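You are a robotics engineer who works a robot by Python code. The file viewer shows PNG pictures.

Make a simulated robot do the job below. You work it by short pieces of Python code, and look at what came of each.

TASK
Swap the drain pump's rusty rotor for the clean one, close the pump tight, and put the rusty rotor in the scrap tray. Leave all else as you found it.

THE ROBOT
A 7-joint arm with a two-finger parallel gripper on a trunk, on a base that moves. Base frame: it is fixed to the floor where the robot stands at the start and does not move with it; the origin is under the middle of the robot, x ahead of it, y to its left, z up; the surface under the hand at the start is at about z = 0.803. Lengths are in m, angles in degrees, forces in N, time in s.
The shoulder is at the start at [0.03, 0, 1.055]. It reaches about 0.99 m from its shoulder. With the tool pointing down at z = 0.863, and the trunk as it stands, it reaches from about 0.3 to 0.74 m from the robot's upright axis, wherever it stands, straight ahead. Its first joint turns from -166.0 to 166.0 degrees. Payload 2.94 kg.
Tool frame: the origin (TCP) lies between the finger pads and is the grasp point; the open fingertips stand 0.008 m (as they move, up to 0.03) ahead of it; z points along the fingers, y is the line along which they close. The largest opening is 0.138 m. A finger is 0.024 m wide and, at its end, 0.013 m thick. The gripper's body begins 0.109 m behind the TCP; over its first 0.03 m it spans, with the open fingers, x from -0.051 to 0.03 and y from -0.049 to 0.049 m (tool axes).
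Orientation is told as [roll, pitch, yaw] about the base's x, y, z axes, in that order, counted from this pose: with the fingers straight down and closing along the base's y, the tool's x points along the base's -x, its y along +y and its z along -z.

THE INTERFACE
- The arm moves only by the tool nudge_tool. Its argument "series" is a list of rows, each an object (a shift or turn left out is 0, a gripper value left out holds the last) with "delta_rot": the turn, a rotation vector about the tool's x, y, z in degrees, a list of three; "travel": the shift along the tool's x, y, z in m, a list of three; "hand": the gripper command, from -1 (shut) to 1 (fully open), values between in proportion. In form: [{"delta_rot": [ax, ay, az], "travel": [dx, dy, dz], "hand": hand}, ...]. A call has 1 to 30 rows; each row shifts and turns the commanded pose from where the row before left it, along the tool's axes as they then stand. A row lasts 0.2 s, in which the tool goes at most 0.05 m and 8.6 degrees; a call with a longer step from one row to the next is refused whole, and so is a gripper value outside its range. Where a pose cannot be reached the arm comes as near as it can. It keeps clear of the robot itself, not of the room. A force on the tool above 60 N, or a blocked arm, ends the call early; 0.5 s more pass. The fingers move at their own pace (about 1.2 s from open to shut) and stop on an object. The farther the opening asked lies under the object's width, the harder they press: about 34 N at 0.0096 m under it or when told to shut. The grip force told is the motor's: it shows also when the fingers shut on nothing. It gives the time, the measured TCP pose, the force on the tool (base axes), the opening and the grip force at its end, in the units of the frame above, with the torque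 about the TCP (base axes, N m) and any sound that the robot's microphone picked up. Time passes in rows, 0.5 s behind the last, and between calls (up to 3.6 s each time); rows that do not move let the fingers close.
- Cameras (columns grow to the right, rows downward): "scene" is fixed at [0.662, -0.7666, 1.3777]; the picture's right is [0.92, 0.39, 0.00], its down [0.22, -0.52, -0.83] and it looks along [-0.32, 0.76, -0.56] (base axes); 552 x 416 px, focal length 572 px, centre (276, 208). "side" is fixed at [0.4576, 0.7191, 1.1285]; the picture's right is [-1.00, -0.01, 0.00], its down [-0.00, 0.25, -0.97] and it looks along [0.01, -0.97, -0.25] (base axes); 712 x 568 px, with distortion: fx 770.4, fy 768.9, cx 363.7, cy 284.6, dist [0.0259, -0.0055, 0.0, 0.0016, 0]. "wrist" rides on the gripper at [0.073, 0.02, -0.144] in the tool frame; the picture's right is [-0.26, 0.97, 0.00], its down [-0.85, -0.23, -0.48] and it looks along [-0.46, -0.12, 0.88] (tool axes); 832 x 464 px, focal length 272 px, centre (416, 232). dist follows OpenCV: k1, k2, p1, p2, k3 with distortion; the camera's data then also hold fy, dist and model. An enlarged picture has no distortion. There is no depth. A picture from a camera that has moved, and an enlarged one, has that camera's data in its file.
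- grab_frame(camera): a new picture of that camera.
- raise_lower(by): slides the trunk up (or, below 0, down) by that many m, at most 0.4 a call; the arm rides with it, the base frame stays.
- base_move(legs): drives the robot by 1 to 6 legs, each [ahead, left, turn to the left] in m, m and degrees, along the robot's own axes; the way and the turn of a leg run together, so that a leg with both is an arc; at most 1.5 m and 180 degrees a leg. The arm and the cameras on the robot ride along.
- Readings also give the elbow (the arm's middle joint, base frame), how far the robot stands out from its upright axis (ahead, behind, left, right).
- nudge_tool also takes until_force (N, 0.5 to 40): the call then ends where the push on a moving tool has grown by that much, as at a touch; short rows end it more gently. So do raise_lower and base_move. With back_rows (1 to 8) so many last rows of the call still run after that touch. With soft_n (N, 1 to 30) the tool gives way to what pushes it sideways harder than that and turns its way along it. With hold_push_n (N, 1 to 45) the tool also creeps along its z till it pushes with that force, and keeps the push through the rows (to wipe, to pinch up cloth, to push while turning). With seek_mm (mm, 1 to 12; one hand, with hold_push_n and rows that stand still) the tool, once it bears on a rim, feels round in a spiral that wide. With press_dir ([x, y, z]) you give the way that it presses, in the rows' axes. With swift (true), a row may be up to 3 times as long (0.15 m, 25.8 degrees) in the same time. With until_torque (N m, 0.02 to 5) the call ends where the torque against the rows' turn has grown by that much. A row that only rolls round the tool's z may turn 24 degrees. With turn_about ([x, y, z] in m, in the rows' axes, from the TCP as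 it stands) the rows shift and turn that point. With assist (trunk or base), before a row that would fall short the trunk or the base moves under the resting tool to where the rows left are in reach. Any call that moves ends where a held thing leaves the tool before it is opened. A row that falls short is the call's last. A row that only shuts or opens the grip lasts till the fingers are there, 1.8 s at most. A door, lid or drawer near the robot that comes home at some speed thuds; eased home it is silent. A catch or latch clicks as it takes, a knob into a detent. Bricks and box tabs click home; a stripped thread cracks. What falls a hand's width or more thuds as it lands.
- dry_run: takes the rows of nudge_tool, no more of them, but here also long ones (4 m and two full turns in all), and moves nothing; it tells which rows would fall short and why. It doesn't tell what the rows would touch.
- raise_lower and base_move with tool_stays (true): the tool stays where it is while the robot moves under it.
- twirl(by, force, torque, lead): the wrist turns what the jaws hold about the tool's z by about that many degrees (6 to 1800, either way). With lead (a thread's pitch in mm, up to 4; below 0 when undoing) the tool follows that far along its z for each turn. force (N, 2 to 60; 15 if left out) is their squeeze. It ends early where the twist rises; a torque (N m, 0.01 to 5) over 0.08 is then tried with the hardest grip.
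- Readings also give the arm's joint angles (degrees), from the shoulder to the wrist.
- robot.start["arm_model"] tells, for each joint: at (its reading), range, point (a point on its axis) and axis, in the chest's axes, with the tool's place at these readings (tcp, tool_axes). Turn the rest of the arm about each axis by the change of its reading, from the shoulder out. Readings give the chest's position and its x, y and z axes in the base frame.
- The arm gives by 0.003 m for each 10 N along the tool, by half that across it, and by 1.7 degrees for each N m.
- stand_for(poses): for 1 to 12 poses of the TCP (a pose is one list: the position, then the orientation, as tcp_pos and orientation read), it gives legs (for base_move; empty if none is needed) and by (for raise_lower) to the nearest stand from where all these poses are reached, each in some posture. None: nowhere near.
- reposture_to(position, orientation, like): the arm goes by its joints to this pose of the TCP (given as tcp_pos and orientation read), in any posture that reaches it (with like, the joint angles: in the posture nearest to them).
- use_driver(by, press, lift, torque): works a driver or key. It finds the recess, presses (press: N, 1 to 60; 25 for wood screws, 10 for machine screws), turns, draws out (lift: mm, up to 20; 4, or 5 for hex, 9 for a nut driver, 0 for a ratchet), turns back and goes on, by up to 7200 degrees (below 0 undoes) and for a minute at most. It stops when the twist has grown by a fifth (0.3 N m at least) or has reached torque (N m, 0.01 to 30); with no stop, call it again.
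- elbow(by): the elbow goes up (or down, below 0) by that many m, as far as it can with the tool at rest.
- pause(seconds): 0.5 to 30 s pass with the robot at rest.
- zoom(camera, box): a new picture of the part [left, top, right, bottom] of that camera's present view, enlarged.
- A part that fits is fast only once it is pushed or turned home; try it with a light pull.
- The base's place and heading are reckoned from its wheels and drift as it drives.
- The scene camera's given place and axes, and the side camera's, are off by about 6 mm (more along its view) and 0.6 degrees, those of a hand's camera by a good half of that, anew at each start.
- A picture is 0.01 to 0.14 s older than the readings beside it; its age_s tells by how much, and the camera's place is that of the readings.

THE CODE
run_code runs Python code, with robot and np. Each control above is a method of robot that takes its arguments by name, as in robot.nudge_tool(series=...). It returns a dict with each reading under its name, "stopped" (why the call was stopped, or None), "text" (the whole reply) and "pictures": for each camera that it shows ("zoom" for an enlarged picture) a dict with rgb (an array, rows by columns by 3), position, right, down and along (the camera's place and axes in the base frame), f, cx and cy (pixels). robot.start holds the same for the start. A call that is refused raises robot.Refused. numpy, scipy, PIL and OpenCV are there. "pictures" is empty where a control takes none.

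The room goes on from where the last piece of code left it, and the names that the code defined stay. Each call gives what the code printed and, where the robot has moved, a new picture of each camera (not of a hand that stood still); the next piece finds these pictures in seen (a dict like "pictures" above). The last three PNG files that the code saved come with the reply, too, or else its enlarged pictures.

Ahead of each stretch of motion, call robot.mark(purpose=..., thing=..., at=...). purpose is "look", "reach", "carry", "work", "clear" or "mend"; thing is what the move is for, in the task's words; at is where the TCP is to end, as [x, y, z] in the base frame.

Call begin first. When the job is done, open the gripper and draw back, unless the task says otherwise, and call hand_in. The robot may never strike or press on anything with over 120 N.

Request:
begin()

```text
The code runs in /workdir/runs/start0.
time: 0.0
tcp_pos: [0.4076, -0.1432, 1.0348]
orientation: [0.1, 0.0, 0.0]
ft_force: [0.1, 0.0, -0.8]
moment: [-0.01, -0.01, 0.02]
gripper_width: 0.138
finger_force: 0.0
joint angles: [26.1, 5.5, 5.6, 107.3, -0.6, 67.2, -20.3]
elbow: [0.0934, -0.0303, 1.4115]
trunk travel left (down, up): [-0.275, 0.179]
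robot x, y, heading: [-0.0015, -0.0014, 0.1]
stands out: [0.459, 0.283, 0.283, 0.283]
chest position: [0.0004, -0.0006, 1.055]
chest axes: [[1.0, 0.0, 0.0], [0.0, 1.0, 0.0], [0.0, 0.0, 1.0]]
at 0 s; pictures: scene, wrist, side
```

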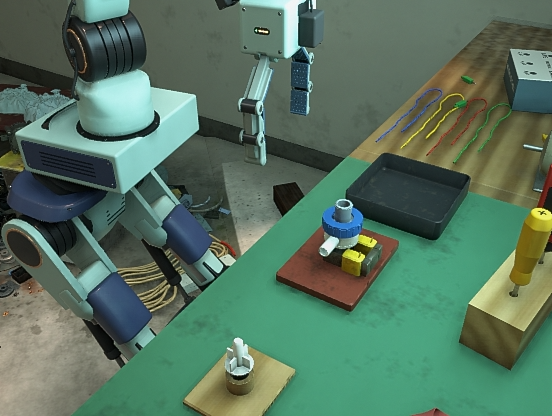

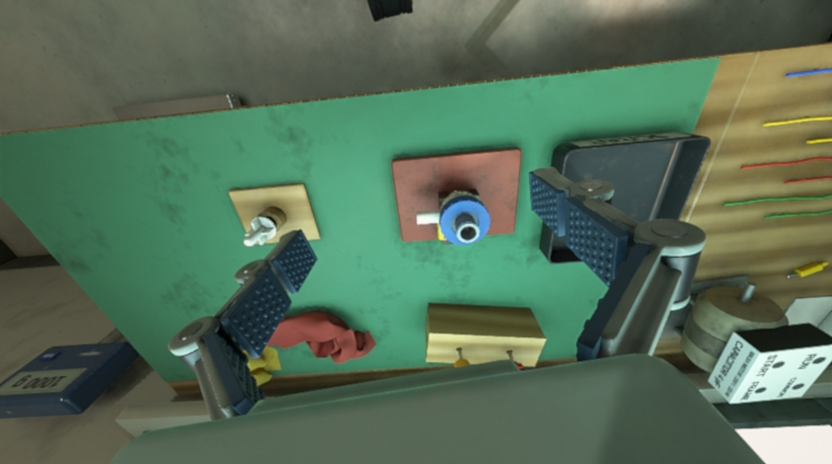

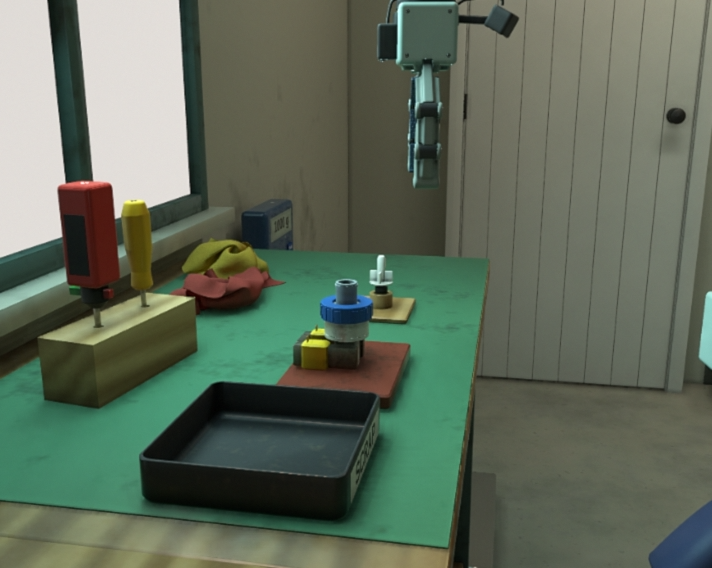

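```python
from PIL import Image
print(robot.start.keys())
print(robot.start['arm_model'])
for k,v in robot.start['pictures'].items(): print(k,{a:b for a,b in v.items() if a!='rgb'})
def Z(cam,box,name):
    r=robot.zoom(camera=cam,box=box)
    p=r['pictures']['zoom']
    Image.fromarray(p['rgb']).save(name+'.png')
    print(name,p['rgb'].shape,{a:b for a,b in p.items() if a!='rgb'})
    return p
z1=Z('scene',[295,185,405,290],'z1')
z2=Z('side',[280,245,420,385],'z2')
z3=Z('wrist',[405,170,515,260],'z3')
```

```text
dict_keys(['stopped', 'text', 'time', 'tcp_pos', 'orientation', 'ft_force', 'moment', 'gripper_width', 'finger_force', 'joint angles', 'elbow', 'trunk travel left (down, up)', 'robot x, y, heading', 'stands out', 'chest position', 'chest axes', 'pictures', 'arm_model'])
{'at': [26.11, 5.48, 5.6, 107.29, -0.56, 67.22, -20.31], 'range': [[-164.0, 164.0], [-84.0, 118.0], [-147.0, 147.0], [2.0, 147.0], [-164.0, 164.0], [-115.0, 115.0], [-172.0, 172.0]], 'point': [[0.03, 0.0, -0.14], [0.03, 0.0, 0.0], [0.0393, -0.0045, 0.1075], [0.0928, -0.0271, 0.3551], [0.2019, -0.0678, 0.3433], [0.4078, -0.144, 0.2513], [0.4078, -0.144, 0.1813]], 'axis': [[0.0, 0.0, -1.0], [0.4401, 0.898, 0.0], [0.0858, -0.0421, 0.9954], [0.3507, 0.9364, 0.0093], [0.8649, -0.32, -0.3867], [0.3472, 0.9378, 0.0003], [0.0005, 0.0001, -1.0]], 'slides': [False, False, False, False, False, False, False], 'tcp': [0.4079, -0.144, -0.0207], 'tool_axes': [[-1.0, 0.0, -0.0005], [0.0, 1.0, 0.0001], [0.0005, 0.0001, -1.0]]}
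scene {'position': array([ 0.662 , -0.7666,  1.3777]), 'right': array([0.9203, 0.3913, 0.    ]), 'down': array([ 0.2198, -0.517 , -0.8273]), 'along': array([-0.3237,  0.7613, -0.5618]), 'f': 571.5, 'cx': 276.0, 'cy': 208.0, 'age_s': 0.1}
wrist {'position': array([ 0.3344, -0.1257,  1.1791]), 'right': array([2.619e-01, 9.651e-01, 6.000e-04]), 'down': array([ 0.8484, -0.2305,  0.4764]), 'along': array([ 0.46  , -0.1243, -0.8793]), 'f': 272.3, 'cx': 416.0, 'cy': 232.0, 'age_s': 0.089}
side {'position': array([0.4576, 0.7191, 1.1285]), 'right': array([-0.9999, -0.013 ,  0.    ]), 'down': array([-0.0032,  0.2507, -0.9681]), 'along': array([ 0.0125, -0.968 , -0.2507]), 'f': 770.4, 'cx': 363.7, 'cy': 284.6, 'fy': 768.9, 'dist': array([ 0.0259, -0.0055,  0.    ,  0.0016,  0.    ]), 'model': 'radial', 'age_s': 0.092}
z1 (416, 552, 3) {'position': array([ 0.662 , -0.7666,  1.3777]), 'right': array([0.9203, 0.3913, 0.    ]), 'down': array([ 0.2198, -0.517 , -0.8273]), 'along': array([-0.3237,  0.7613, -0.5618]), 'f': 2264.1, 'cx': -17.2, 'cy': 91.1, 'age_s': 0.1}
z2 (571, 712, 3) {'position': array([0.4576, 0.7191, 1.1285]), 'right': array([-0.9999, -0.013 ,  0.    ]), 'down': array([-0.0032,  0.2507, -0.9681]), 'along': array([ 0.0125, -0.968 , -0.2507]), 'f': 3136.2, 'cx': 411.8, 'cy': 161.3, 'age_s': 0.092}
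z3 (464, 832, 3) {'position': array([ 0.3344, -0.1257,  1.1791]), 'right': array([2.619e-01, 9.651e-01, 6.000e-04]), 'down': array([ 0.8484, -0.2305,  0.4764]), 'along': array([ 0.46  , -0.1243, -0.8793]), 'f': 1404.0, 'cx': 189.2, 'cy': 319.6, 'age_s': 0.089}
at 0 s; pictures: z1.png, z2.png, z3.png
```

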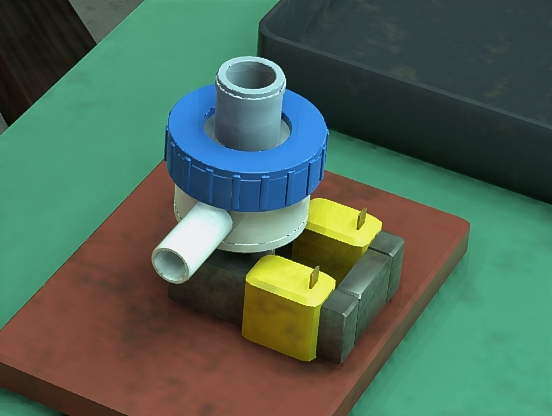

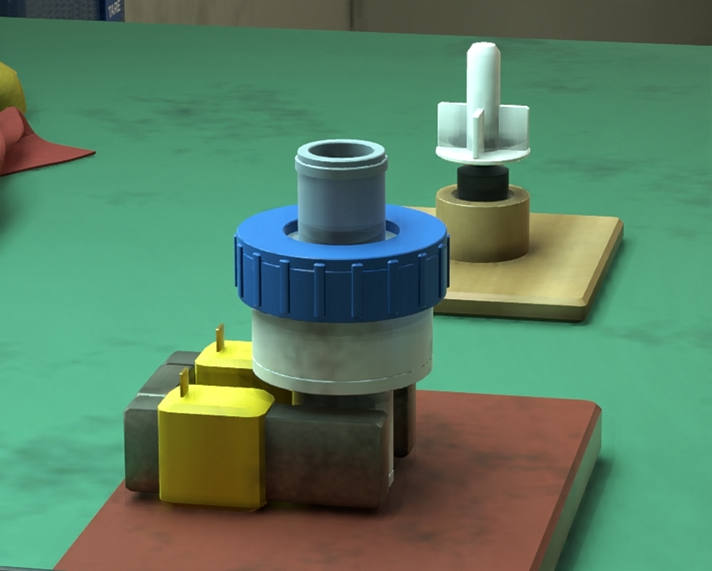

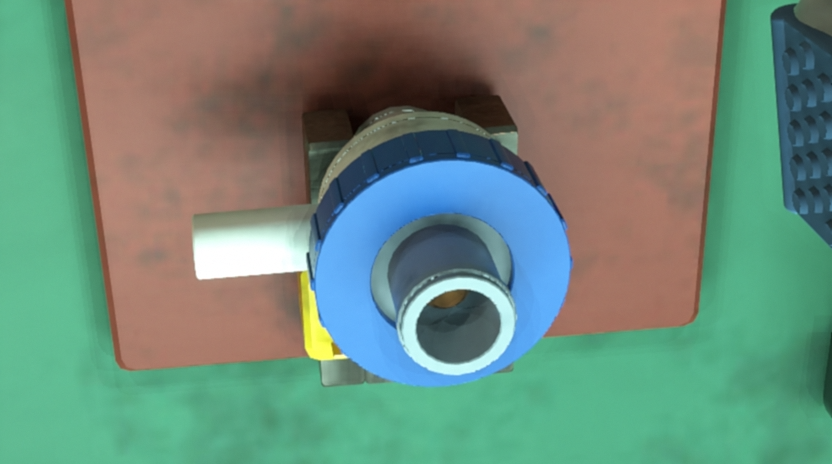

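```python
z4=Z('scene',[190,325,300,416],'z4')
z5=Z('wrist',[220,175,330,255],'z5')
z6=Z('side',[130,360,420,540],'z6')
```

```text
z4 (416, 552, 3) {'position': array([ 0.662 , -0.7666,  1.3777]), 'right': array([0.9203, 0.3913, 0.    ]), 'down': array([ 0.2198, -0.517 , -0.8273]), 'along': array([-0.3237,  0.7613, -0.5618]), 'f': 2612.5, 'cx': 417.7, 'cy': -534.9, 'age_s': 0.1}
z5 (464, 832, 3) {'position': array([ 0.3344, -0.1257,  1.1791]), 'right': array([2.619e-01, 9.651e-01, 6.000e-04]), 'down': array([ 0.8484, -0.2305,  0.4764]), 'along': array([ 0.46  , -0.1243, -0.8793]), 'f': 1579.5, 'cx': 1233.8, 'cy': 330.6, 'age_s': 0.089}
z6 (571, 712, 3) {'position': array([0.4576, 0.7191, 1.1285]), 'right': array([-0.9999, -0.013 ,  0.    ]), 'down': array([-0.0032,  0.2507, -0.9681]), 'along': array([ 0.0125, -0.968 , -0.2507]), 'f': 1893.2, 'cx': 573.6, 'cy': -120.9, 'age_s': 0.092}
at 0 s; pictures: z4.png, z5.png, z6.png
```

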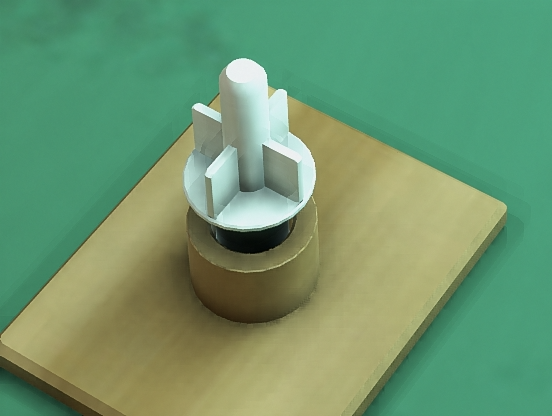

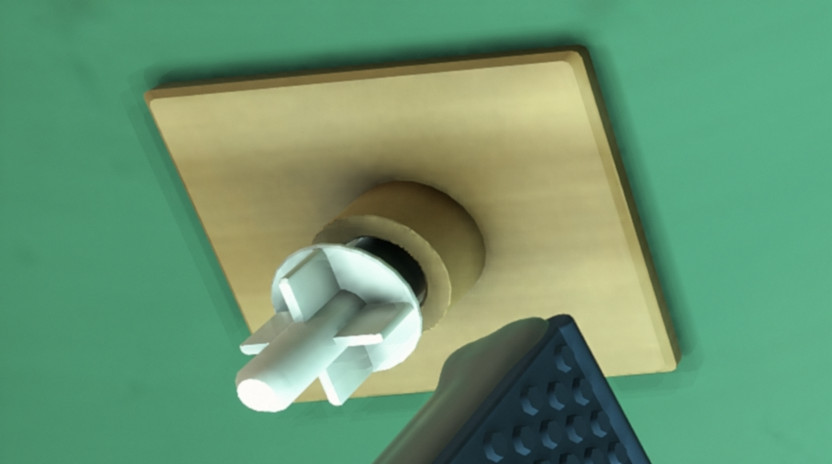

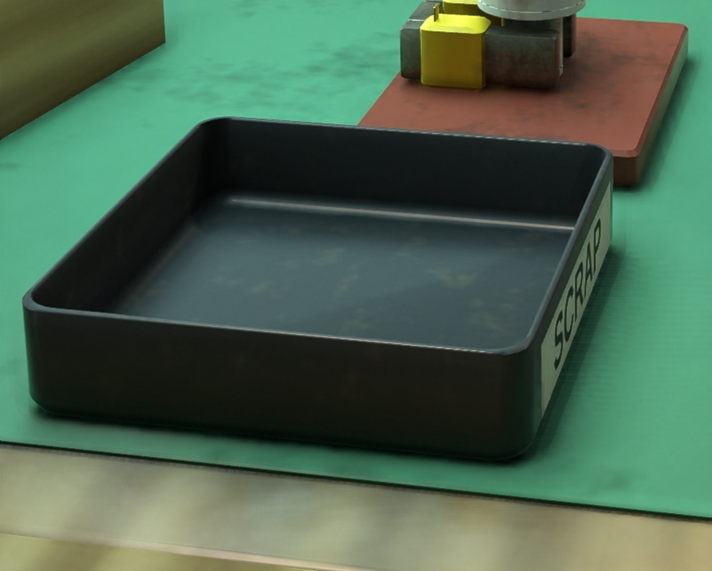

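```python
def ray(p,u,v):
    d=p['right']*(u-p['cx'])/p['f']+p['down']*(v-p['cy'])/p.get('fy',p['f'])+p['along']
    return np.array(p['position']),d/np.linalg.norm(d)
def tri(*obs):
    A=np.zeros((3,3));b=np.zeros(3);rs=[]
    for p,u,v in obs:
        o,d=ray(p,u,v);M=np.eye(3)-np.outer(d,d);A+=M;b+=M@o;rs.append((o,M))
    x=np.linalg.solve(A,b)
    return x.round(4),[ (M@(x-o)).round(4) for o,M in rs]
def onz(p,u,v,z):
    o,d=ray(p,u,v);return o+d*(z-o[2])/d[2]
def proj(p,X):
    d=np.array(X)-p['position'];zz=d@p['along']
    return np.array([p['cx']+p['f']*(d@p['right'])/zz,p['cy']+p.get('fy',p['f'])*(d@p['down'])/zz])
print('inlet',tri((z1,251,76),(z2,341.5,152),(z3,457,324)))
print('rotor',tri((z4,243,70),(z2,484,44),(z5,260,393)))
print('outlet',tri((z1,170,265),(z3,193,246)))
print('plate corner (-x,-y) red',tri((z2,598,402),(robot.start['pictures']['wrist'],393,161)))
print('wood corner', tri((z4,505,206),(z5,672,368)))
print('wood corner2', tri((z2,620,219),(z5,152,98)))
```

```text
inlet (array([ 0.4862, -0.1057,  0.9202]), [array([ 0.0008, -0.0018, -0.003 ]), array([-0.0011, -0.0007,  0.0026]), array([0.0004, 0.0025, 0.0004])])
rotor (array([ 0.4458, -0.3692,  0.8904]), [array([-0.    , -0.0004, -0.0003]), array([-0.0002, -0.0001,  0.0006]), array([ 0.0002,  0.0005, -0.0004])])
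outlet (array([ 0.4756, -0.1619,  0.8751]), [array([-0.0011, -0.0007, -0.0004]), array([0.0011, 0.0007, 0.0004])])
plate corner (-x,-y) red (array([ 0.4124, -0.1778,  0.8213]), [array([-0.0007,  0.0001, -0.0002]), array([ 0.0007, -0.0001,  0.0002])])
wood corner (array([ 0.4979, -0.3237,  0.8148]), [array([-0.0011, -0.0006, -0.0002]), array([0.0011, 0.0006, 0.0002])])
wood corner2 (array([ 0.3943, -0.4156,  0.8126]), [array([ 0.0002, -0.    ,  0.    ]), array([-0.0002,  0.    , -0.    ])])
at 0 s; pictures: none, as the robot has not moved
```

```python
from scipy.spatial.transform import Rotation as Rot
import cv2
R0=np.diag([-1.,1,-1])
def RofO(o): return Rot.from_euler('xyz',o,degrees=True).as_matrix()@R0
def OofR(R): return Rot.from_matrix(R@R0.T).as_euler('xyz',degrees=True)
st=robot.start
def draw(p,pts,name,col=(255,0,0)):
    im=p['rgb'].copy()
    for X in pts:
        u,v=proj(p,X); cv2.circle(im,(int(round(u*16)),int(round(v*16))),24,col,-1,cv2.LINE_AA,4)
    Image.fromarray(im).save(name+'.png')
T=np.array(st['tcp_pos']);R=RofO(st['orientation'])
pts=[T+R@np.array([sx*0.012,sy*w,0.008]) for sx in(-1,1) for sy in(-1,1) for w in (0.069,0.082)]
g1=Z('scene',[205,40,345,175],'g1');draw(g1,pts,'g1')
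g2=Z('side',[360,90,490,200],'g2');draw(g2,pts,'g2')
g3=Z('wrist',[150,130,720,430],'g3');draw(g3,pts,'g3')
```

```text
g1 (416, 552, 3) {'position': array([ 0.662 , -0.7666,  1.3777]), 'right': array([0.9203, 0.3913, 0.    ]), 'down': array([ 0.2198, -0.517 , -0.8273]), 'along': array([-0.3237,  0.7613, -0.5618]), 'f': 1761.0, 'cx': 279.1, 'cy': 517.7, 'age_s': 0.1}
g2 (571, 712, 3) {'position': array([0.4576, 0.7191, 1.1285]), 'right': array([-0.9999, -0.013 ,  0.    ]), 'down': array([-0.0032,  0.2507, -0.9681]), 'along': array([ 0.0125, -0.968 , -0.2507]), 'f': 3997.8, 'cx': 38.5, 'cy': 1009.9, 'age_s': 0.092}
g3 (464, 832, 3) {'position': array([ 0.3344, -0.1257,  1.1791]), 'right': array([2.619e-01, 9.651e-01, 6.000e-04]), 'down': array([ 0.8484, -0.2305,  0.4764]), 'along': array([ 0.46  , -0.1243, -0.8793]), 'f': 397.5, 'cx': 388.3, 'cy': 161.9, 'age_s': 0.089}
at 0 s; pictures: g1.png, g2.png, g3.png
```

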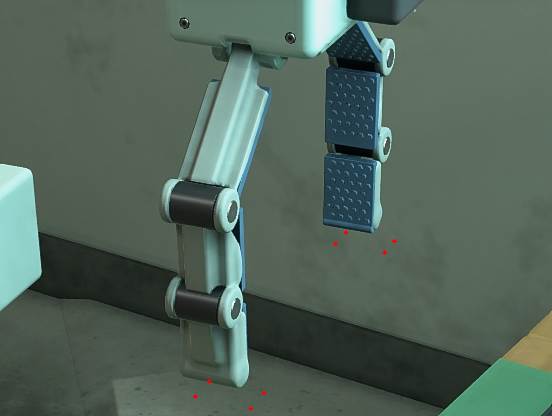

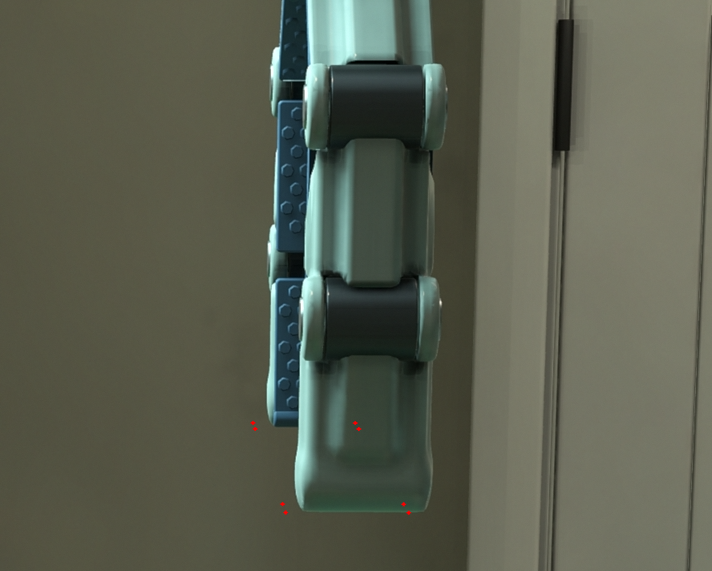

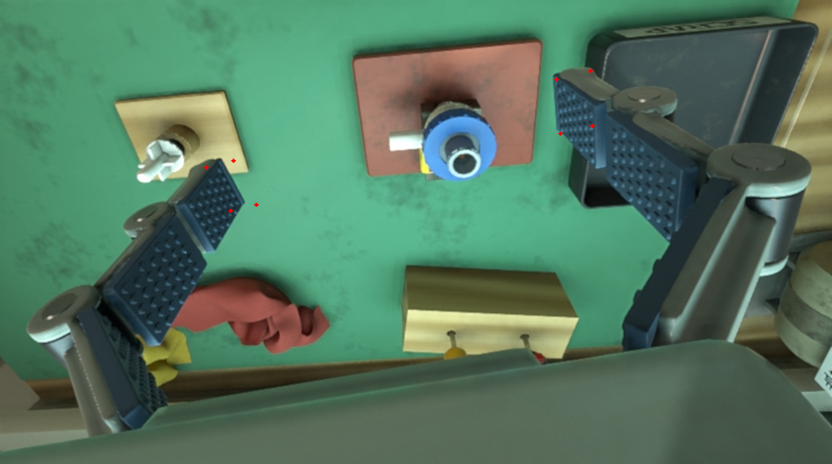

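```python
h1=Z('wrist',[225,210,365,345],'h1')
h2=Z('wrist',[510,150,650,295],'h2')
h3=Z('scene',[235,60,327,170],'h3')
```

```text
h1 (464, 832, 3) {'position': array([ 0.3344, -0.1257,  1.1791]), 'right': array([2.619e-01, 9.651e-01, 6.000e-04]), 'down': array([ 0.8484, -0.2305,  0.4764]), 'along': array([ 0.46  , -0.1243, -0.8793]), 'f': 936.0, 'cx': 831.9, 'cy': 75.6, 'age_s': 0.089}
h2 (464, 832, 3) {'position': array([ 0.3344, -0.1257,  1.1791]), 'right': array([2.619e-01, 9.651e-01, 6.000e-04]), 'down': array([ 0.8484, -0.2305,  0.4764]), 'along': array([ 0.46  , -0.1243, -0.8793]), 'f': 871.5, 'cx': -108.8, 'cy': 262.4, 'age_s': 0.089}
h3 (416, 552, 3) {'position': array([ 0.662 , -0.7666,  1.3777]), 'right': array([0.9203, 0.3913, 0.    ]), 'down': array([ 0.2198, -0.517 , -0.8273]), 'along': array([-0.3237,  0.7613, -0.5618]), 'f': 2161.2, 'cx': 257.1, 'cy': 559.7, 'age_s': 0.1}
at 0 s; pictures: h1.png, h2.png, h3.png
```

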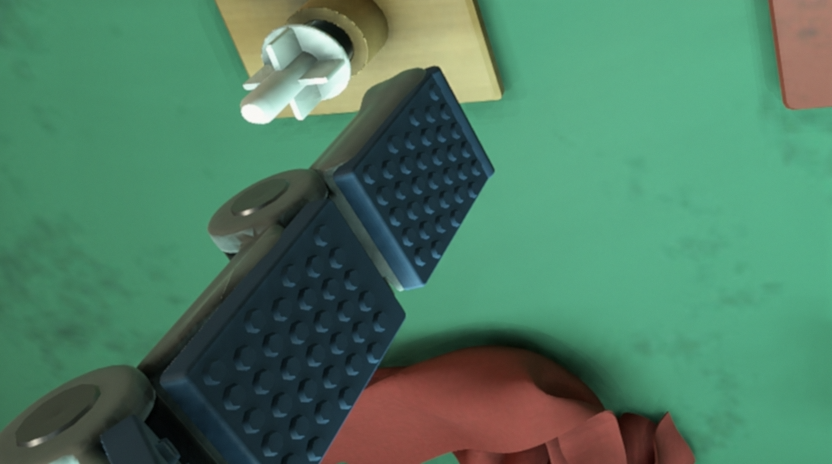

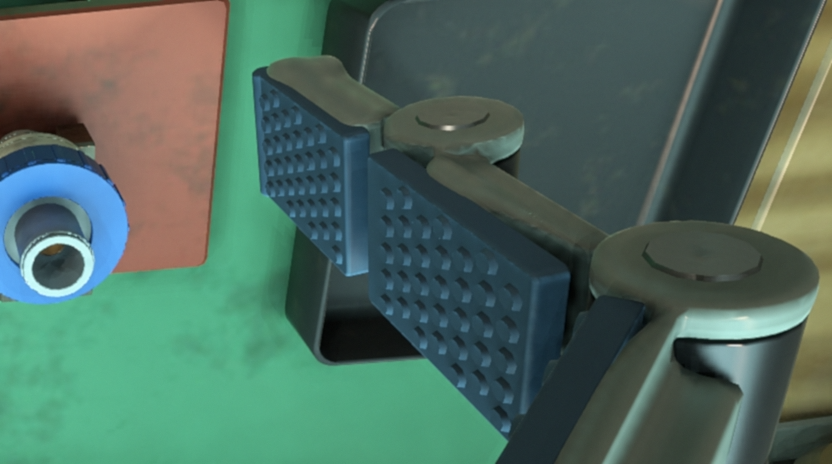

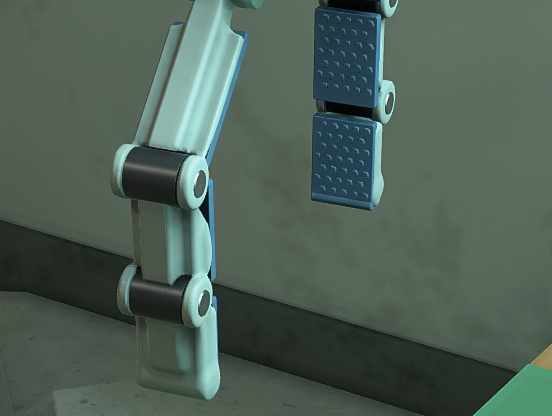

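```python
from scipy.optimize import least_squares
CAMS=['scene','side','wrist']
def camfix(p,name,e):
    # e: 6-vector, shift and turn in the camera's own axes
    A=np.array([p['right'],p['down'],p['along']]).T
    U,_,Vt=np.linalg.svd(A);A=U@Vt
    A2=A@Rot.from_rotvec(e[3:]).as_matrix()
    q=dict(p);q['position']=np.array(p['position'])+A@e[:3];q['right'],q['down'],q['along']=A2.T
    return q
W=[]   # (cam, pic, name, u, v, sigma px)
def addW(cam,p,name,u,v,s=1.5): W.append((cam,p,name,u,v,s))
P=[]   # (cam,pic,T,R,width,tipkey,sx,sy,upper,u,v,s)
T0=T.copy();R00=R.copy()
def addP(cam,p,T,R,w,key,sx,sy,up,u,v,s=2): P.append((cam,p,T,R,w,key,sx,sy,up,u,v,s))
for sx,sy,up,u,v in [(1,-1,0,438,68),(-1,-1,0,494,171),(1,-1,1,350,172),(-1,-1,1,424,283)]: addP('wrist',h1,T0,R00,0.138,'open',sx,sy,up,u,v)
for sx,sy,up,u,v in [(1,1,0,253,73),(-1,1,0,261,192),(1,1,1,345,138),(-1,1,1,346,274)]: addP('wrist',h2,T0,R00,0.138,'open',sx,sy,up,u,v)
for sx,sy,up,u,v in [(1,1,0,311,199),(-1,1,0,372,209),(1,1,1,313,115),(-1,1,1,375,124)]: addP('scene',h3,T0,R00,0.138,'open',sx,sy,up,u,v)
for sx,sy,up,u,v in [(-1,-1,0,276,424),(-1,-1,1,277,281)]: addP('side',g2,T0,R00,0.138,'open',sx,sy,up,u,v,3)
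for c,p,n,u,v in [('scene',z1,'inlet',251,76),('side',z2,'inlet',341.5,152),('wrist',z3,'inlet',457,324),
  ('scene',z4,'rotor',243,70),('side',z2,'rotor',484,44),('wrist',z5,'rotor',260,393),
  ('scene',z1,'outlet',170,265),('wrist',z3,'outlet',194,246)]: addW(c,p,n,u,v)
b1=Z('scene',[450,200,552,380],'b1')
b2=Z('side',[20,270,220,420],'b2')
b3=Z('wrist',[380,140,580,375],'b3')
```

```text
b1 (416, 552, 3) {'position': array([ 0.662 , -0.7666,  1.3777]), 'right': array([0.9203, 0.3913, 0.    ]), 'down': array([ 0.2198, -0.517 , -0.8273]), 'along': array([-0.3237,  0.7613, -0.5618]), 'f': 1320.7, 'cx': -85.9, 'cy': 18.5, 'age_s': 0.1}
b2 (571, 712, 3) {'position': array([0.4576, 0.7191, 1.1285]), 'right': array([-0.9999, -0.013 ,  0.    ]), 'down': array([-0.0032,  0.2507, -0.9681]), 'along': array([ 0.0125, -0.968 , -0.2507]), 'f': 2754.5, 'cx': 1225.3, 'cy': 69.3, 'age_s': 0.092}
b3 (464, 832, 3) {'position': array([ 0.3344, -0.1257,  1.1791]), 'right': array([2.619e-01, 9.651e-01, 6.000e-04]), 'down': array([ 0.8484, -0.2305,  0.4764]), 'along': array([ 0.46  , -0.1243, -0.8793]), 'f': 537.7, 'cx': 289.6, 'cy': 181.7, 'age_s': 0.089}
at 0 s; pictures: b1.png, b2.png, b3.png
```

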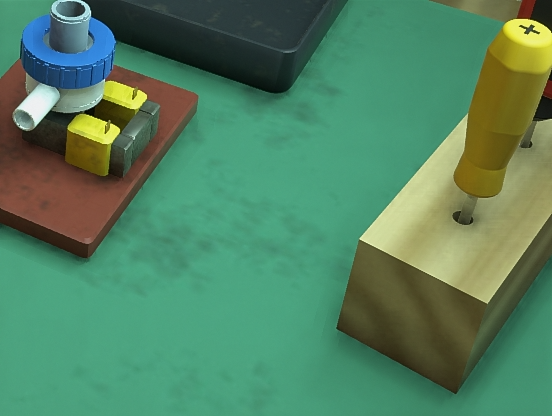

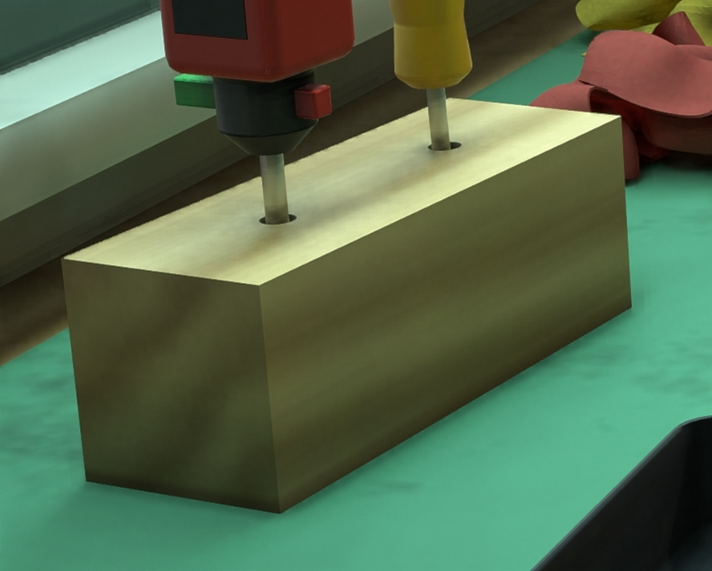

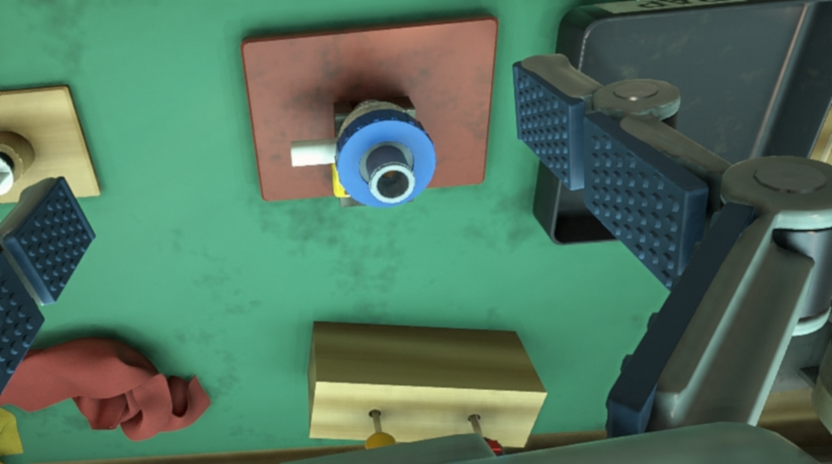

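```python
for c,p,n,u,v in [('scene',b1,'bA_top',359.5,239),('side',b2,'bA_top',620,115),('wrist',b3,'bA_top',316,381),
 ('scene',b1,'bA_bot',337,328),('side',b2,'bA_bot',631.5,307),('wrist',b3,'bA_bot',313.5,321.5),
 ('scene',b1,'bB_top',488,304),('side',b2,'bB_top',451,98),('wrist',b3,'bB_top',309.5,437.5),
 ('side',b2,'bC_top',259.5,285),('wrist',b3,'bC_top',546.5,393),
 ('side',b2,'bC_bot',280,513.5),('wrist',b3,'bC_bot',516,331),
 ('scene',b1,'hole1',463,217),('side',b2,'hole1',445,146),('wrist',b3,'hole1',375,413),
 ]: addW(c,p,n,u,v,1.2)
def BA(verbose=True):
    names=sorted({w[2] for w in W}); keys=sorted({p[5] for p in P})
    x0=[0]*18+[0.011,0.0005,0.030]
    for k in keys: x0+= [0.008 if k=='open' else 0.025]
    for n in names: x0+=list(tri(*[(w[1],w[3],w[4]) for w in W if w[2]==n])[0])
    x0=np.array(x0,float)
    def unpack(x):
        E={c:x[6*i:6*i+6] for i,c in enumerate(CAMS)}
        tips={k:x[21+i] for i,k in enumerate(keys)}
        X={n:x[21+len(keys)+3*i:24+len(keys)+3*i] for i,n in enumerate(names)}
        return E,x[18:21],tips,X
    def res(x,show=False):
        E,(a,db,L),tips,X=unpack(x);r=[]
        for c in CAMS:
            k=0.55 if c=='wrist' else 1
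            r+=list(E[c][:3]/(np.array([.004,.004,.007])*k))+list(E[c][3:]/(np.radians(.45)*k))
        r+=[(a-.011)/.001,(db-.0005)/.001,(L-.03)/.005,(tips['open']-.0075)/.0008]
        for c,p,n,u,v,s in W:
            d=(proj(camfix(p,c,E[c]),X[n])-[u,v]); r+=list(d/s)
            if show and np.abs(d).max()>1.5*s: print(c,n,d.round(1))
        for c,p,T,R,w,key,sx,sy,up,u,v,s in P:
            Y=T+R@np.array([sx*a,sy*(w/2+db),tips[key]-up*L])
            d=(proj(camfix(p,c,E[c]),Y)-[u,v]); r+=list(d/s)
            if show and np.abs(d).max()>1.5*s: print(c,key,sx,sy,up,d.round(1))
        if 'bA_top' in X:
            r+=list((X['bA_top']-X['bA_bot'])[:2]/.0004)+list((X['bC_top']-X['bC_bot'])[:2]/.0004)
            r+=[(X['bA_top'][2]-X[n][2])/.0003 for n in('bB_top','bC_top','hole1')]+[(X['bA_bot'][2]-X['bC_bot'][2])/.0003]
        return np.array(r)
    s=least_squares(res,x0,x_scale=0.001,loss='soft_l1')
    E,pp,tips,X=unpack(s.x)
    if verbose:
        res(s.x,True)
        print('cost',s.cost,'pad',pp.round(4),tips)
        for c in CAMS: print(c,(E[c][:3]*1000).round(1),np.degrees(E[c][3:]).round(2))
        for n in names: print(n,X[n].round(4))
    return E,tips,X
E,tips,X=BA()
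```

```text
wrist open -1 -1 0 [-3.  -1.9]
wrist open 1 -1 1 [ 4.4 -0.4]
wrist open -1 1 0 [ 2.7 -3.9]
wrist open 1 1 1 [-3.7  0.7]
cost 15.952816693789504 pad [0.0116 0.0016 0.0334] {'open': np.float64(0.007521907070489193)}
scene [ 2.9 -0.1  7.1] [-0.46  0.15  0.46]
side [-0.9 -1.4 -2.3] [-0.14 -0.16 -0.28]
wrist [3.3 1.1 1.8] [-0.15  0.01 -0.11]
bA_bot [ 0.682  -0.1933  0.8029]
bA_top [ 0.6821 -0.1934  0.8727]
bB_top [ 0.7479 -0.2163  0.8726]
bC_bot [ 0.7434 -0.0135  0.8029]
bC_top [ 0.7435 -0.0136  0.8727]
hole1 [ 0.7318 -0.1546  0.8727]
inlet [ 0.4906 -0.1055  0.9166]
outlet [ 0.4808 -0.1606  0.8681]
rotor [ 0.4502 -0.3692  0.8882]
at 0 s; pictures: none, as the robot has not moved
```

```python
def circ(c,r,z,n=90):
    a=np.linspace(0,2*np.pi,n);return np.c_[c[0]+r*np.cos(a),c[1]+r*np.sin(a),np.full(n,z)]
def overlay(p,cam,curves,name,scale=1):
    q=camfix(p,cam,E[cam]);im=cv2.resize(p['rgb'],None,fx=scale,fy=scale,interpolation=cv2.INTER_CUBIC)
    for C in curves:
        for Xp in C:
            u,v=proj(q,Xp)*scale-0.5
            if abs(u)<1e4 and abs(v)<1e4: cv2.circle(im,(int(round(u*16)),int(round(v*16))),12,(255,0,0),-1,cv2.LINE_AA,4)
    Image.fromarray(im).save(name+'.png')
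pc=X['inlet'][:2].copy();rc=X['rotor'][:2].copy()
cur=[circ(pc,.012,.9166,40),circ(pc,.0285,.8945,60),circ(pc,.0285,.8775,60),circ(pc,.0248,.857,60),
     circ(rc,.0045,.8882,16),circ(rc,.0165,.8485,40),circ(rc,.0165,.833,40),circ(rc,.0165,.813,40)]
overlay(z2,'side',cur,'o1',1.5);overlay(z1,'scene',cur,'o2',1.5);overlay(z3,'wrist',cur,'o3',1.3)
```

```text
at 0 s; pictures: o1.png, o2.png, o3.png
```

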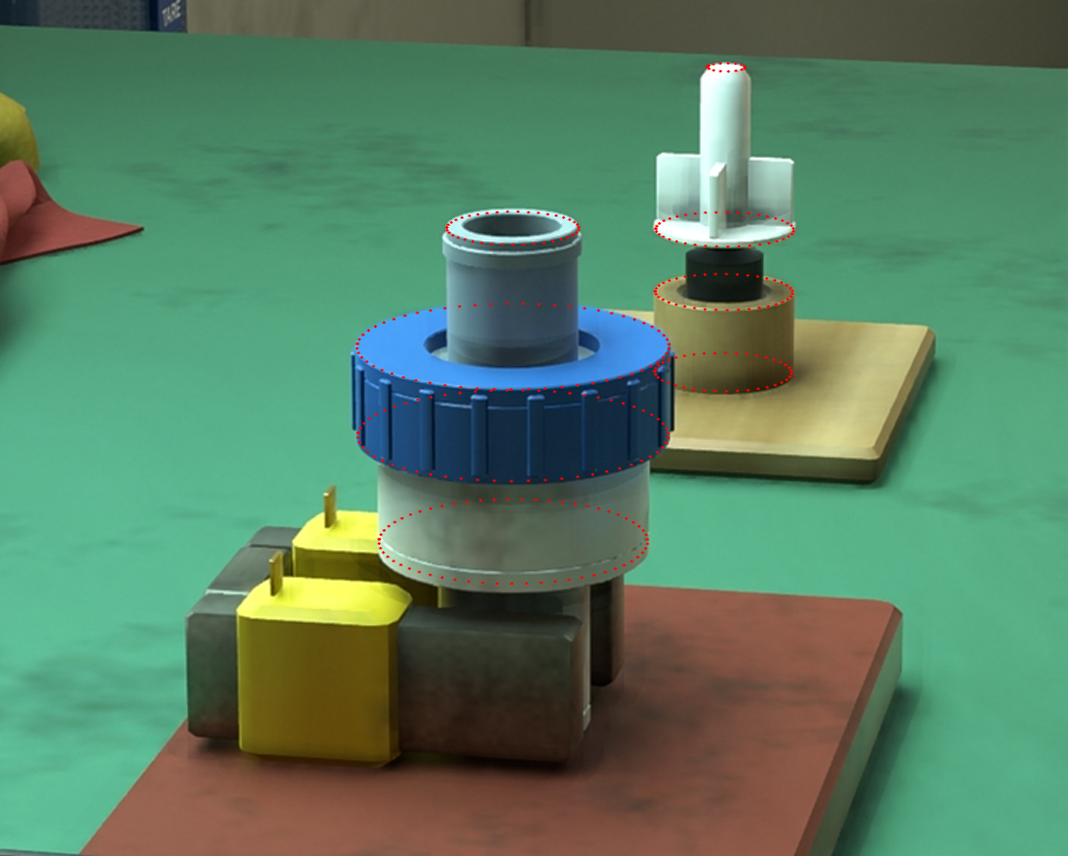

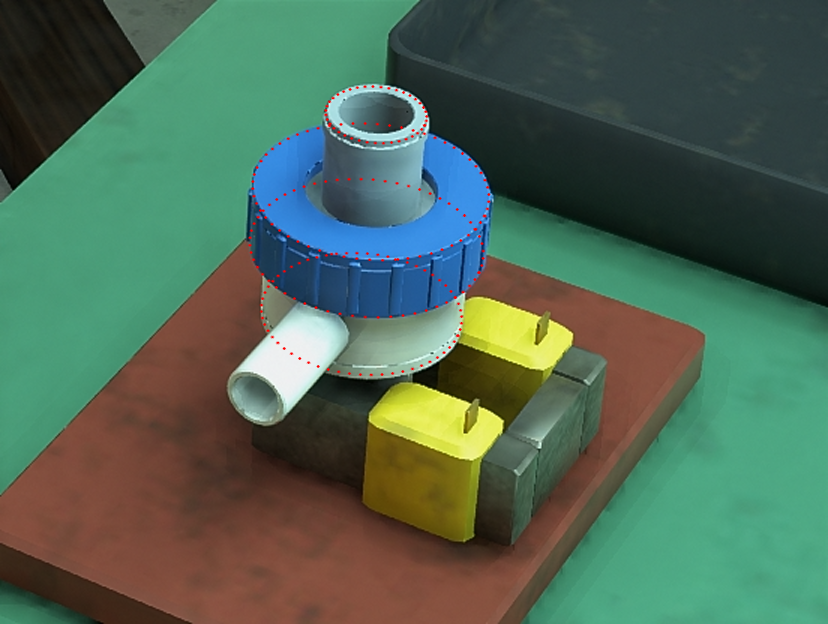

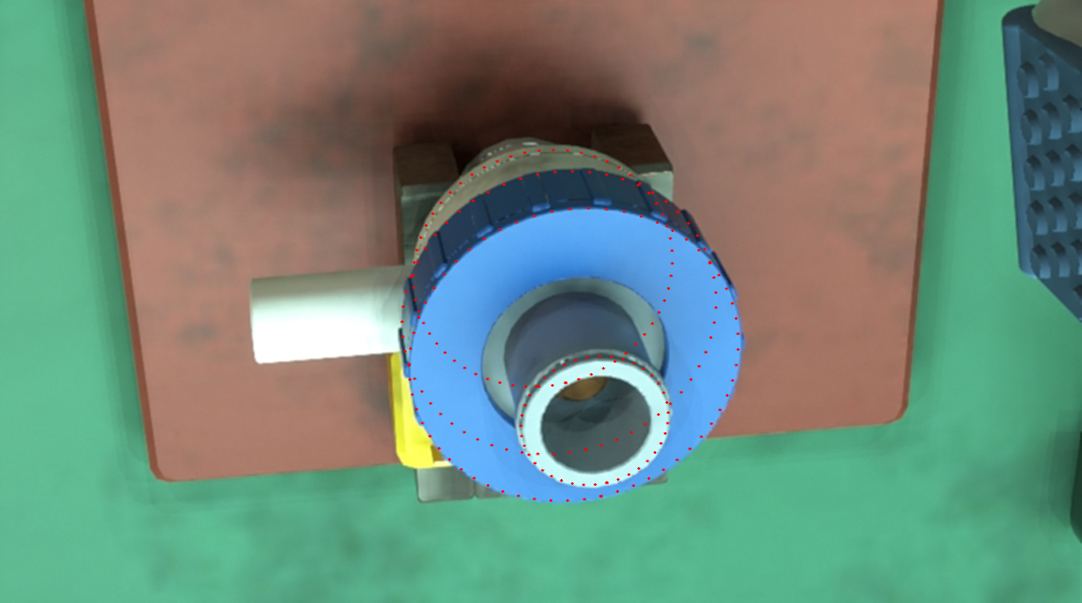

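```python
last=robot.start
def H(w): return float(np.clip(w/0.138*2-1,-1,1))
def show(r):
    global last
    last=r
    print('\n'.join(l for l in r['text'].split('\n') if not l.startswith(('chest axes','stands out'))))
def pose(r=None):
    r=r or last
    return np.array(r['tcp_pos'],float),RofO(r['orientation'])
def rows_from(poses,p0,R0_,hands=None):
    rows=[];p=p0;R=R0_
    for i,(q,Q) in enumerate(poses):
        row={'travel':[float(a) for a in R.T@(q-p)],'delta_rot':[float(a) for a in Rot.from_matrix(R.T@Q).as_rotvec(degrees=True)]}
        if hands is not None and hands[i] is not None: row['hand']=hands[i]
        rows.append(row);p,R=q,Q
    return rows
def path(pts,ori=None,w=None,v=0.04,start=None,rot_span=(0,1),w_span=(0,0.7),blend=0.03,nmin=2):
    # smooth path through pts (corners rounded), eased at both ends
    p0,Ra=start if start is not None else pose()
    Q=[p0]+[np.array(a,float) for a in pts]
    dense=[Q[0]]
    for i in range(1,len(Q)-1):
        a,b,c=Q[i-1],Q[i],Q[i+1]
        d1=min(blend,np.linalg.norm(b-a)*.5);d2=min(blend,np.linalg.norm(c-b)*.5)
        s=b+(a-b)/np.linalg.norm(a-b)*d1;e=b+(c-b)/np.linalg.norm(c-b)*d2
        for t in np.linspace(0,1,12): dense.append((1-t)**2*s+2*t*(1-t)*b+t*t*e)
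    dense.append(Q[-1]);dense=np.array(dense)
    S=np.r_[0,np.cumsum(np.linalg.norm(np.diff(dense,axis=0),axis=1)+1e-9)];L=S[-1]
    Rb=Ra if ori is None else RofO(ori)
    rv=Rot.from_matrix(Ra.T@Rb).as_rotvec();ang=np.degrees(np.linalg.norm(rv))
    n=nmin
    while True:
        t=np.arange(1,n+1)/n
        wt=np.minimum(1,np.minimum(np.arange(n)+.6,n-np.arange(n)-.4)/2.);s=np.cumsum(wt)/wt.sum()
        f=np.clip((t-rot_span[0])/(rot_span[1]-rot_span[0]),0,1)
        if np.diff(np.r_[0,s]).max()*L<=v and np.diff(np.r_[0,f]).max()*ang<=8.3: break
        n+=1
    poses=[(np.array([np.interp(si*L,S,dense[:,k]) for k in range(3)]),Ra@Rot.from_rotvec(rv*fi).as_matrix()) for si,fi in zip(s,f)]
    hands=None
    if w is not None: hands=[H(w) if ti>w_span[0] else None for ti in t]
    return rows_from(poses,p0,Ra,hands)
tgt=[pc[0],pc[1],0.945]
rows=path([[pc[0],pc[1],0.985],tgt],ori=[0,0,0],w=0.076)
print(len(rows),robot.dry_run(series=rows)['text'])
robot.mark(purpose='reach',thing="drain pump's ring nut",at=[float(pc[0]),float(pc[1]),0.906])
show(robot.nudge_tool(series=rows))
```

```text
6 every row is in reach
time: 1.6
tcp_pos: [0.4904, -0.1068, 0.9446]
orientation: [0.1, 0.1, -0.1]
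ft_force: [0.0, 1.1, -0.2]
moment: [0.0, 0.01, 0.02]
gripper_width: 0.0762
finger_force: 0.0
joint angles: [19.3, 21.2, 7.8, 102.1, -3.3, 56.9, -10.2]
elbow: [0.1813, -0.0501, 1.379]
joints allow a turn about the tool's z of: [230.0, -210.0]
trunk travel left (down, up): [-0.275, 0.179]
robot x, y, heading: [-0.0015, -0.0014, 0.1]
chest position: [0.0003, -0.0006, 1.055]
at 2 s; pictures: scene, wrist, side
```

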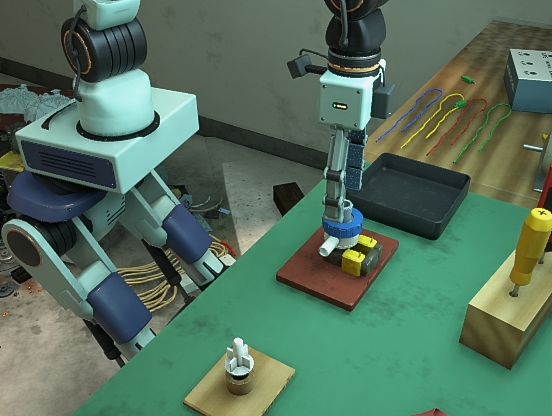

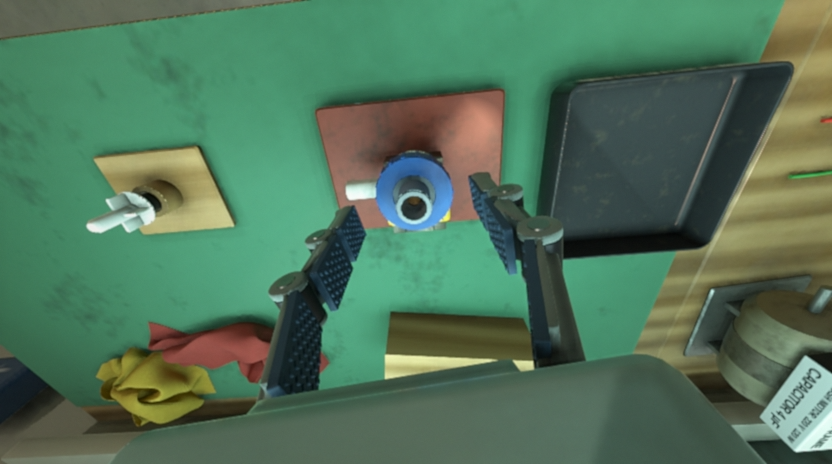

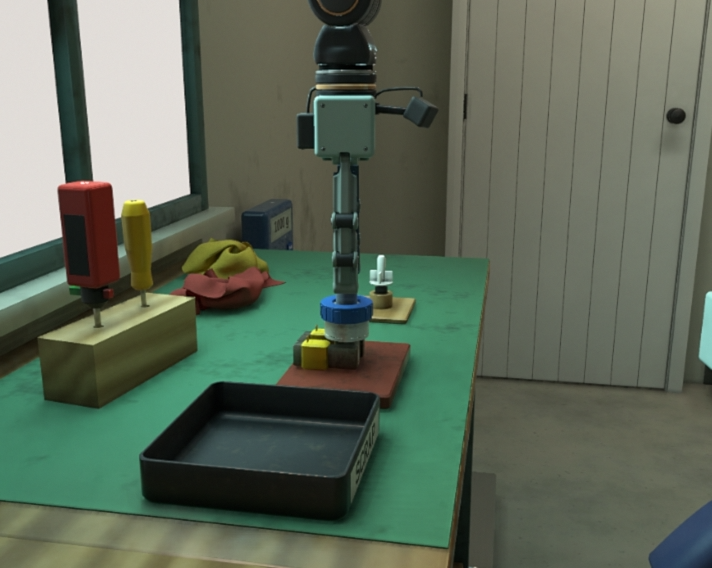

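```python
T1,R1=pose()
k1=Z('wrist',[325,140,505,260],'k1')
k2=Z('side',[290,240,405,340],'k2')
k3=Z('scene',[300,140,392,260],'k3')
print(T1,k1['position'])
def padpts(T,R,w,tip): return np.array([T+R@np.array([sx*.0116,sy*(w/2+.0016),tip-up*.0334]) for sx in(1,-1) for sy in(1,-1) for up in(0,1)])
cur=[circ(pc,.012,.9166,40),circ(pc,.0285,.8945,60),padpts(T1,R1,.0762,.024)]
overlay(k1,'wrist',cur,'k1',1);overlay(k2,'side',cur,'k2',1);overlay(k3,'scene',cur,'k3',1)
```

```text
k1 (464, 832, 3) {'position': array([ 0.4161, -0.087 ,  1.0884]), 'right': array([2.640e-01, 9.645e-01, 5.000e-04]), 'down': array([ 0.8481, -0.2323,  0.4763]), 'along': array([ 0.4594, -0.1254, -0.8793]), 'f': 1053.0, 'cx': 419.9, 'cy': 355.7, 'age_s': 0.1}
k2 (571, 712, 3) {'position': array([0.4576, 0.7191, 1.1285]), 'right': array([-0.9999, -0.013 ,  0.    ]), 'down': array([-0.0032,  0.2507, -0.9681]), 'along': array([ 0.0125, -0.968 , -0.2507]), 'f': 4386.5, 'cx': 448.3, 'cy': 254.6, 'age_s': 0.103}
k3 (416, 552, 3) {'position': array([ 0.662 , -0.7666,  1.3777]), 'right': array([0.9203, 0.3913, 0.    ]), 'down': array([ 0.2198, -0.517 , -0.8273]), 'along': array([-0.3237,  0.7613, -0.5618]), 'f': 1981.1, 'cx': 33.3, 'cy': 235.7, 'age_s': 0.077}
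[ 0.4904 -0.1068  0.9446] [ 0.4161 -0.087   1.0884]
at 2 s; pictures: k1.png, k2.png, k3.png
```

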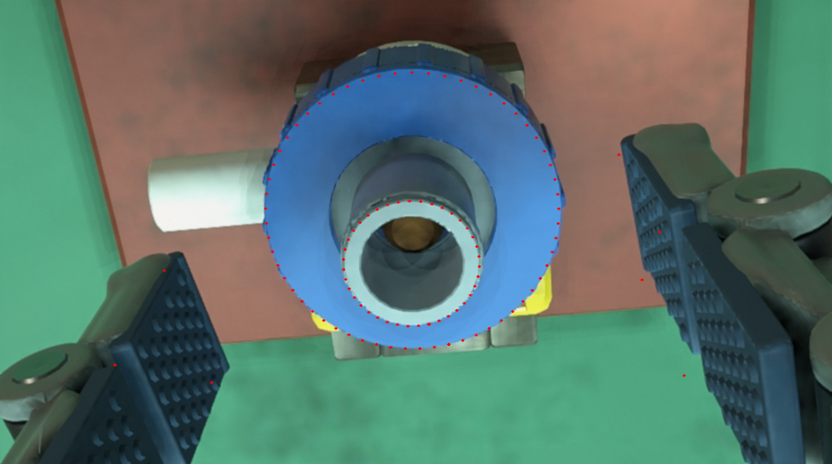

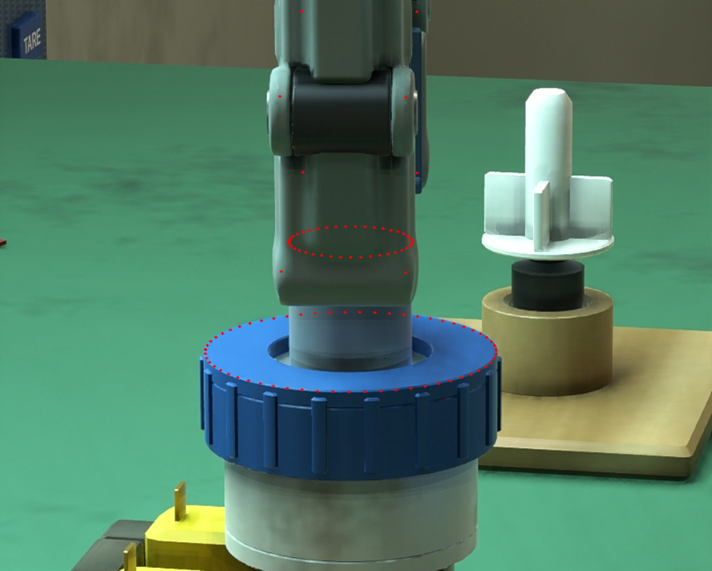

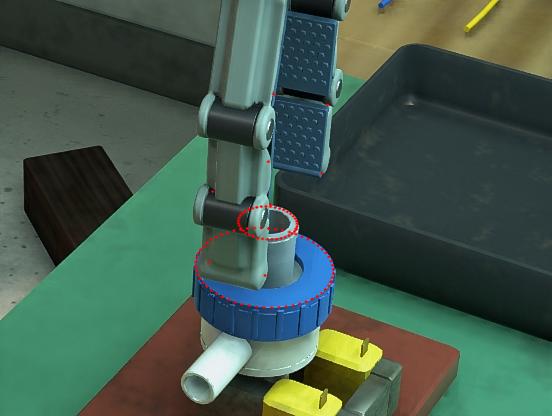

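```python
for sx,sy,up,u,v in [(1,-1,0,183,252),(-1,-1,0,229,368),(1,-1,1,131,345),(1,1,0,622,140),(-1,1,0,645,268),(1,1,1,668,212)]: addP('wrist',k1,T1,R1,0.0762,'w76',sx,sy,up,u,v,2.5)
for sx,sy,up,u,v in [(1,1,0,272,167),(-1,1,0,322,176),(1,1,1,275,97),(-1,1,1,326,105)]: addP('scene',k3,T1,R1,0.0762,'w76',sx,sy,up,u,v,2)
addP('side',k2,T1,R1,0.0762,'w76',1,-1,0,420,191,3)
addW('wrist',k1,'inlet',412.5,262,1.5)
k4=Z('wrist',[70,135,250,250],'k4')
E,tips,X=BA()
```

```text
k4 (464, 832, 3) {'position': array([ 0.4161, -0.087 ,  1.0884]), 'right': array([2.640e-01, 9.645e-01, 5.000e-04]), 'down': array([ 0.8481, -0.2323,  0.4763]), 'along': array([ 0.4594, -0.1254, -0.8793]), 'f': 1098.8, 'cx': 1448.9, 'cy': 391.4, 'age_s': 0.1}
wrist open 1 -1 1 [ 7.5 -2.9]
wrist open -1 -1 1 [3.9 1. ]
wrist open 1 1 0 [ 5.8 -2.2]
wrist open -1 1 0 [ 6.1 -3.5]
wrist w76 1 -1 0 [-9.8  6. ]
wrist w76 -1 -1 0 [-10.1   0.7]
wrist w76 1 -1 1 [-4.7  1.3]
wrist w76 1 1 0 [-3.4  4.4]
wrist w76 1 1 1 [-10.9   4.2]
scene w76 1 1 0 [-3.8  0.5]
scene w76 1 1 1 [-2.3  3.6]
scene w76 -1 1 1 [0.6 6.4]
cost 47.108443958571726 pad [0.0117 0.0021 0.0336] {'open': np.float64(0.007595862252690359), 'w76': np.float64(0.02954467256869685)}
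scene [ 7.2 -0.2 -2. ] [-0.59 -0.23  0.72]
side [ -0.7   0.1 -10. ] [-0.14 -0.18 -0.49]
wrist [3.2 1.7 0.7] [ 0.03 -0.14 -0.2 ]
bA_bot [ 0.6841 -0.1949  0.799 ]
bA_top [ 0.6843 -0.1949  0.8695]
bB_top [ 0.7509 -0.2179  0.8693]
bC_bot [ 0.7459 -0.0131  0.799 ]
bC_top [ 0.7461 -0.0131  0.8695]
hole1 [ 0.7346 -0.1557  0.8695]
inlet [ 0.4908 -0.1059  0.9147]
outlet [ 0.4809 -0.1617  0.8657]
rotor [ 0.4502 -0.3723  0.8865]
at 2 s; pictures: k4.png
```

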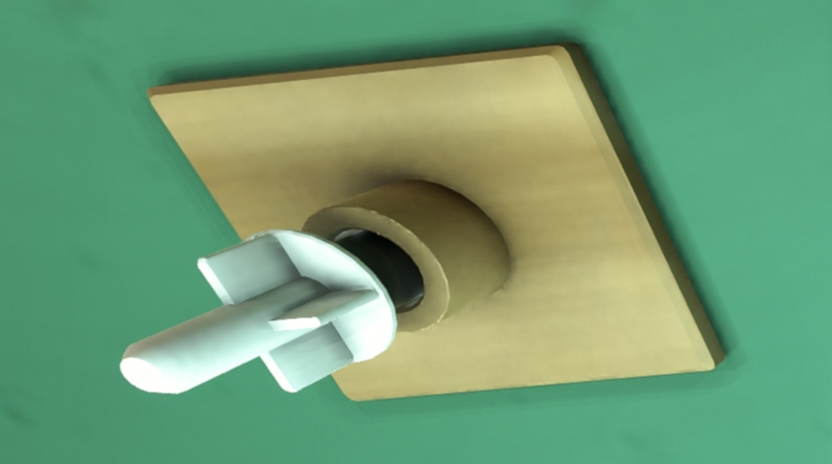

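```python
for c,p,T,R,w,key,sx,sy,up,u,v,s in P:
    if c!='wrist': continue
    o,d=ray(camfix(p,c,E[c]),u,v);o=R.T@(o-T);d=R.T@d
    Y=o+d*(sx*.0116-o[0])/d[0]
    print(key,sx,sy,up,(Y*1000).round(1))
for p,T,R in((h1,T0,R00),(k1,T1,R1)):
    print(R.T@(p['position']-T),R.T@p['right'],R.T@p['along'])
r=robot.grab_frame(camera='wrist');print(r['text'])
k5=Z('wrist',[255,160,575,400],'k5')
```

```text
open 1 -1 0 [ 11.6 -71.4   7.3]
open -1 -1 0 [-11.6 -70.6   6.4]
open 1 -1 1 [ 11.6 -72.4 -26.1]
open -1 -1 1 [-11.6 -71.9 -25.6]
open 1 1 0 [11.6 70.1  7.6]
open -1 1 0 [-11.6  69.6   6.6]
open 1 1 1 [ 11.6  71.1 -26. ]
open -1 1 1 [-11.6  70.9 -25.7]
w76 1 -1 0 [ 11.6 -38.8  31.8]
w76 -1 -1 0 [-11.6 -38.   28.6]
w76 1 -1 1 [ 11.6 -39.6  -3.7]
w76 1 1 0 [11.6 41.1 31.7]
w76 -1 1 0 [-11.6  40.7  28.8]
w76 1 1 1 [11.6 41.9 -3.2]
[ 0.0732      0.01775182 -0.14426924] [-0.2619      0.96509958  0.00108442] [-0.46       -0.12583448  0.87908172]
[ 0.07458531  0.01992101 -0.14363549] [-2.62314957e-01  9.64959500e-01  7.26345100e-04] [-0.46115213 -0.12613108  0.87827767]
taken
k5 (464, 832, 3) {'position': array([ 0.4161, -0.087 ,  1.0884]), 'right': array([2.640e-01, 9.645e-01, 5.000e-04]), 'down': array([ 0.8481, -0.2323,  0.4763]), 'along': array([ 0.4594, -0.1254, -0.8793]), 'f': 526.5, 'cx': 417.9, 'cy': 139.2, 'age_s': 0.1}
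at 2 s; pictures: k5.png
```

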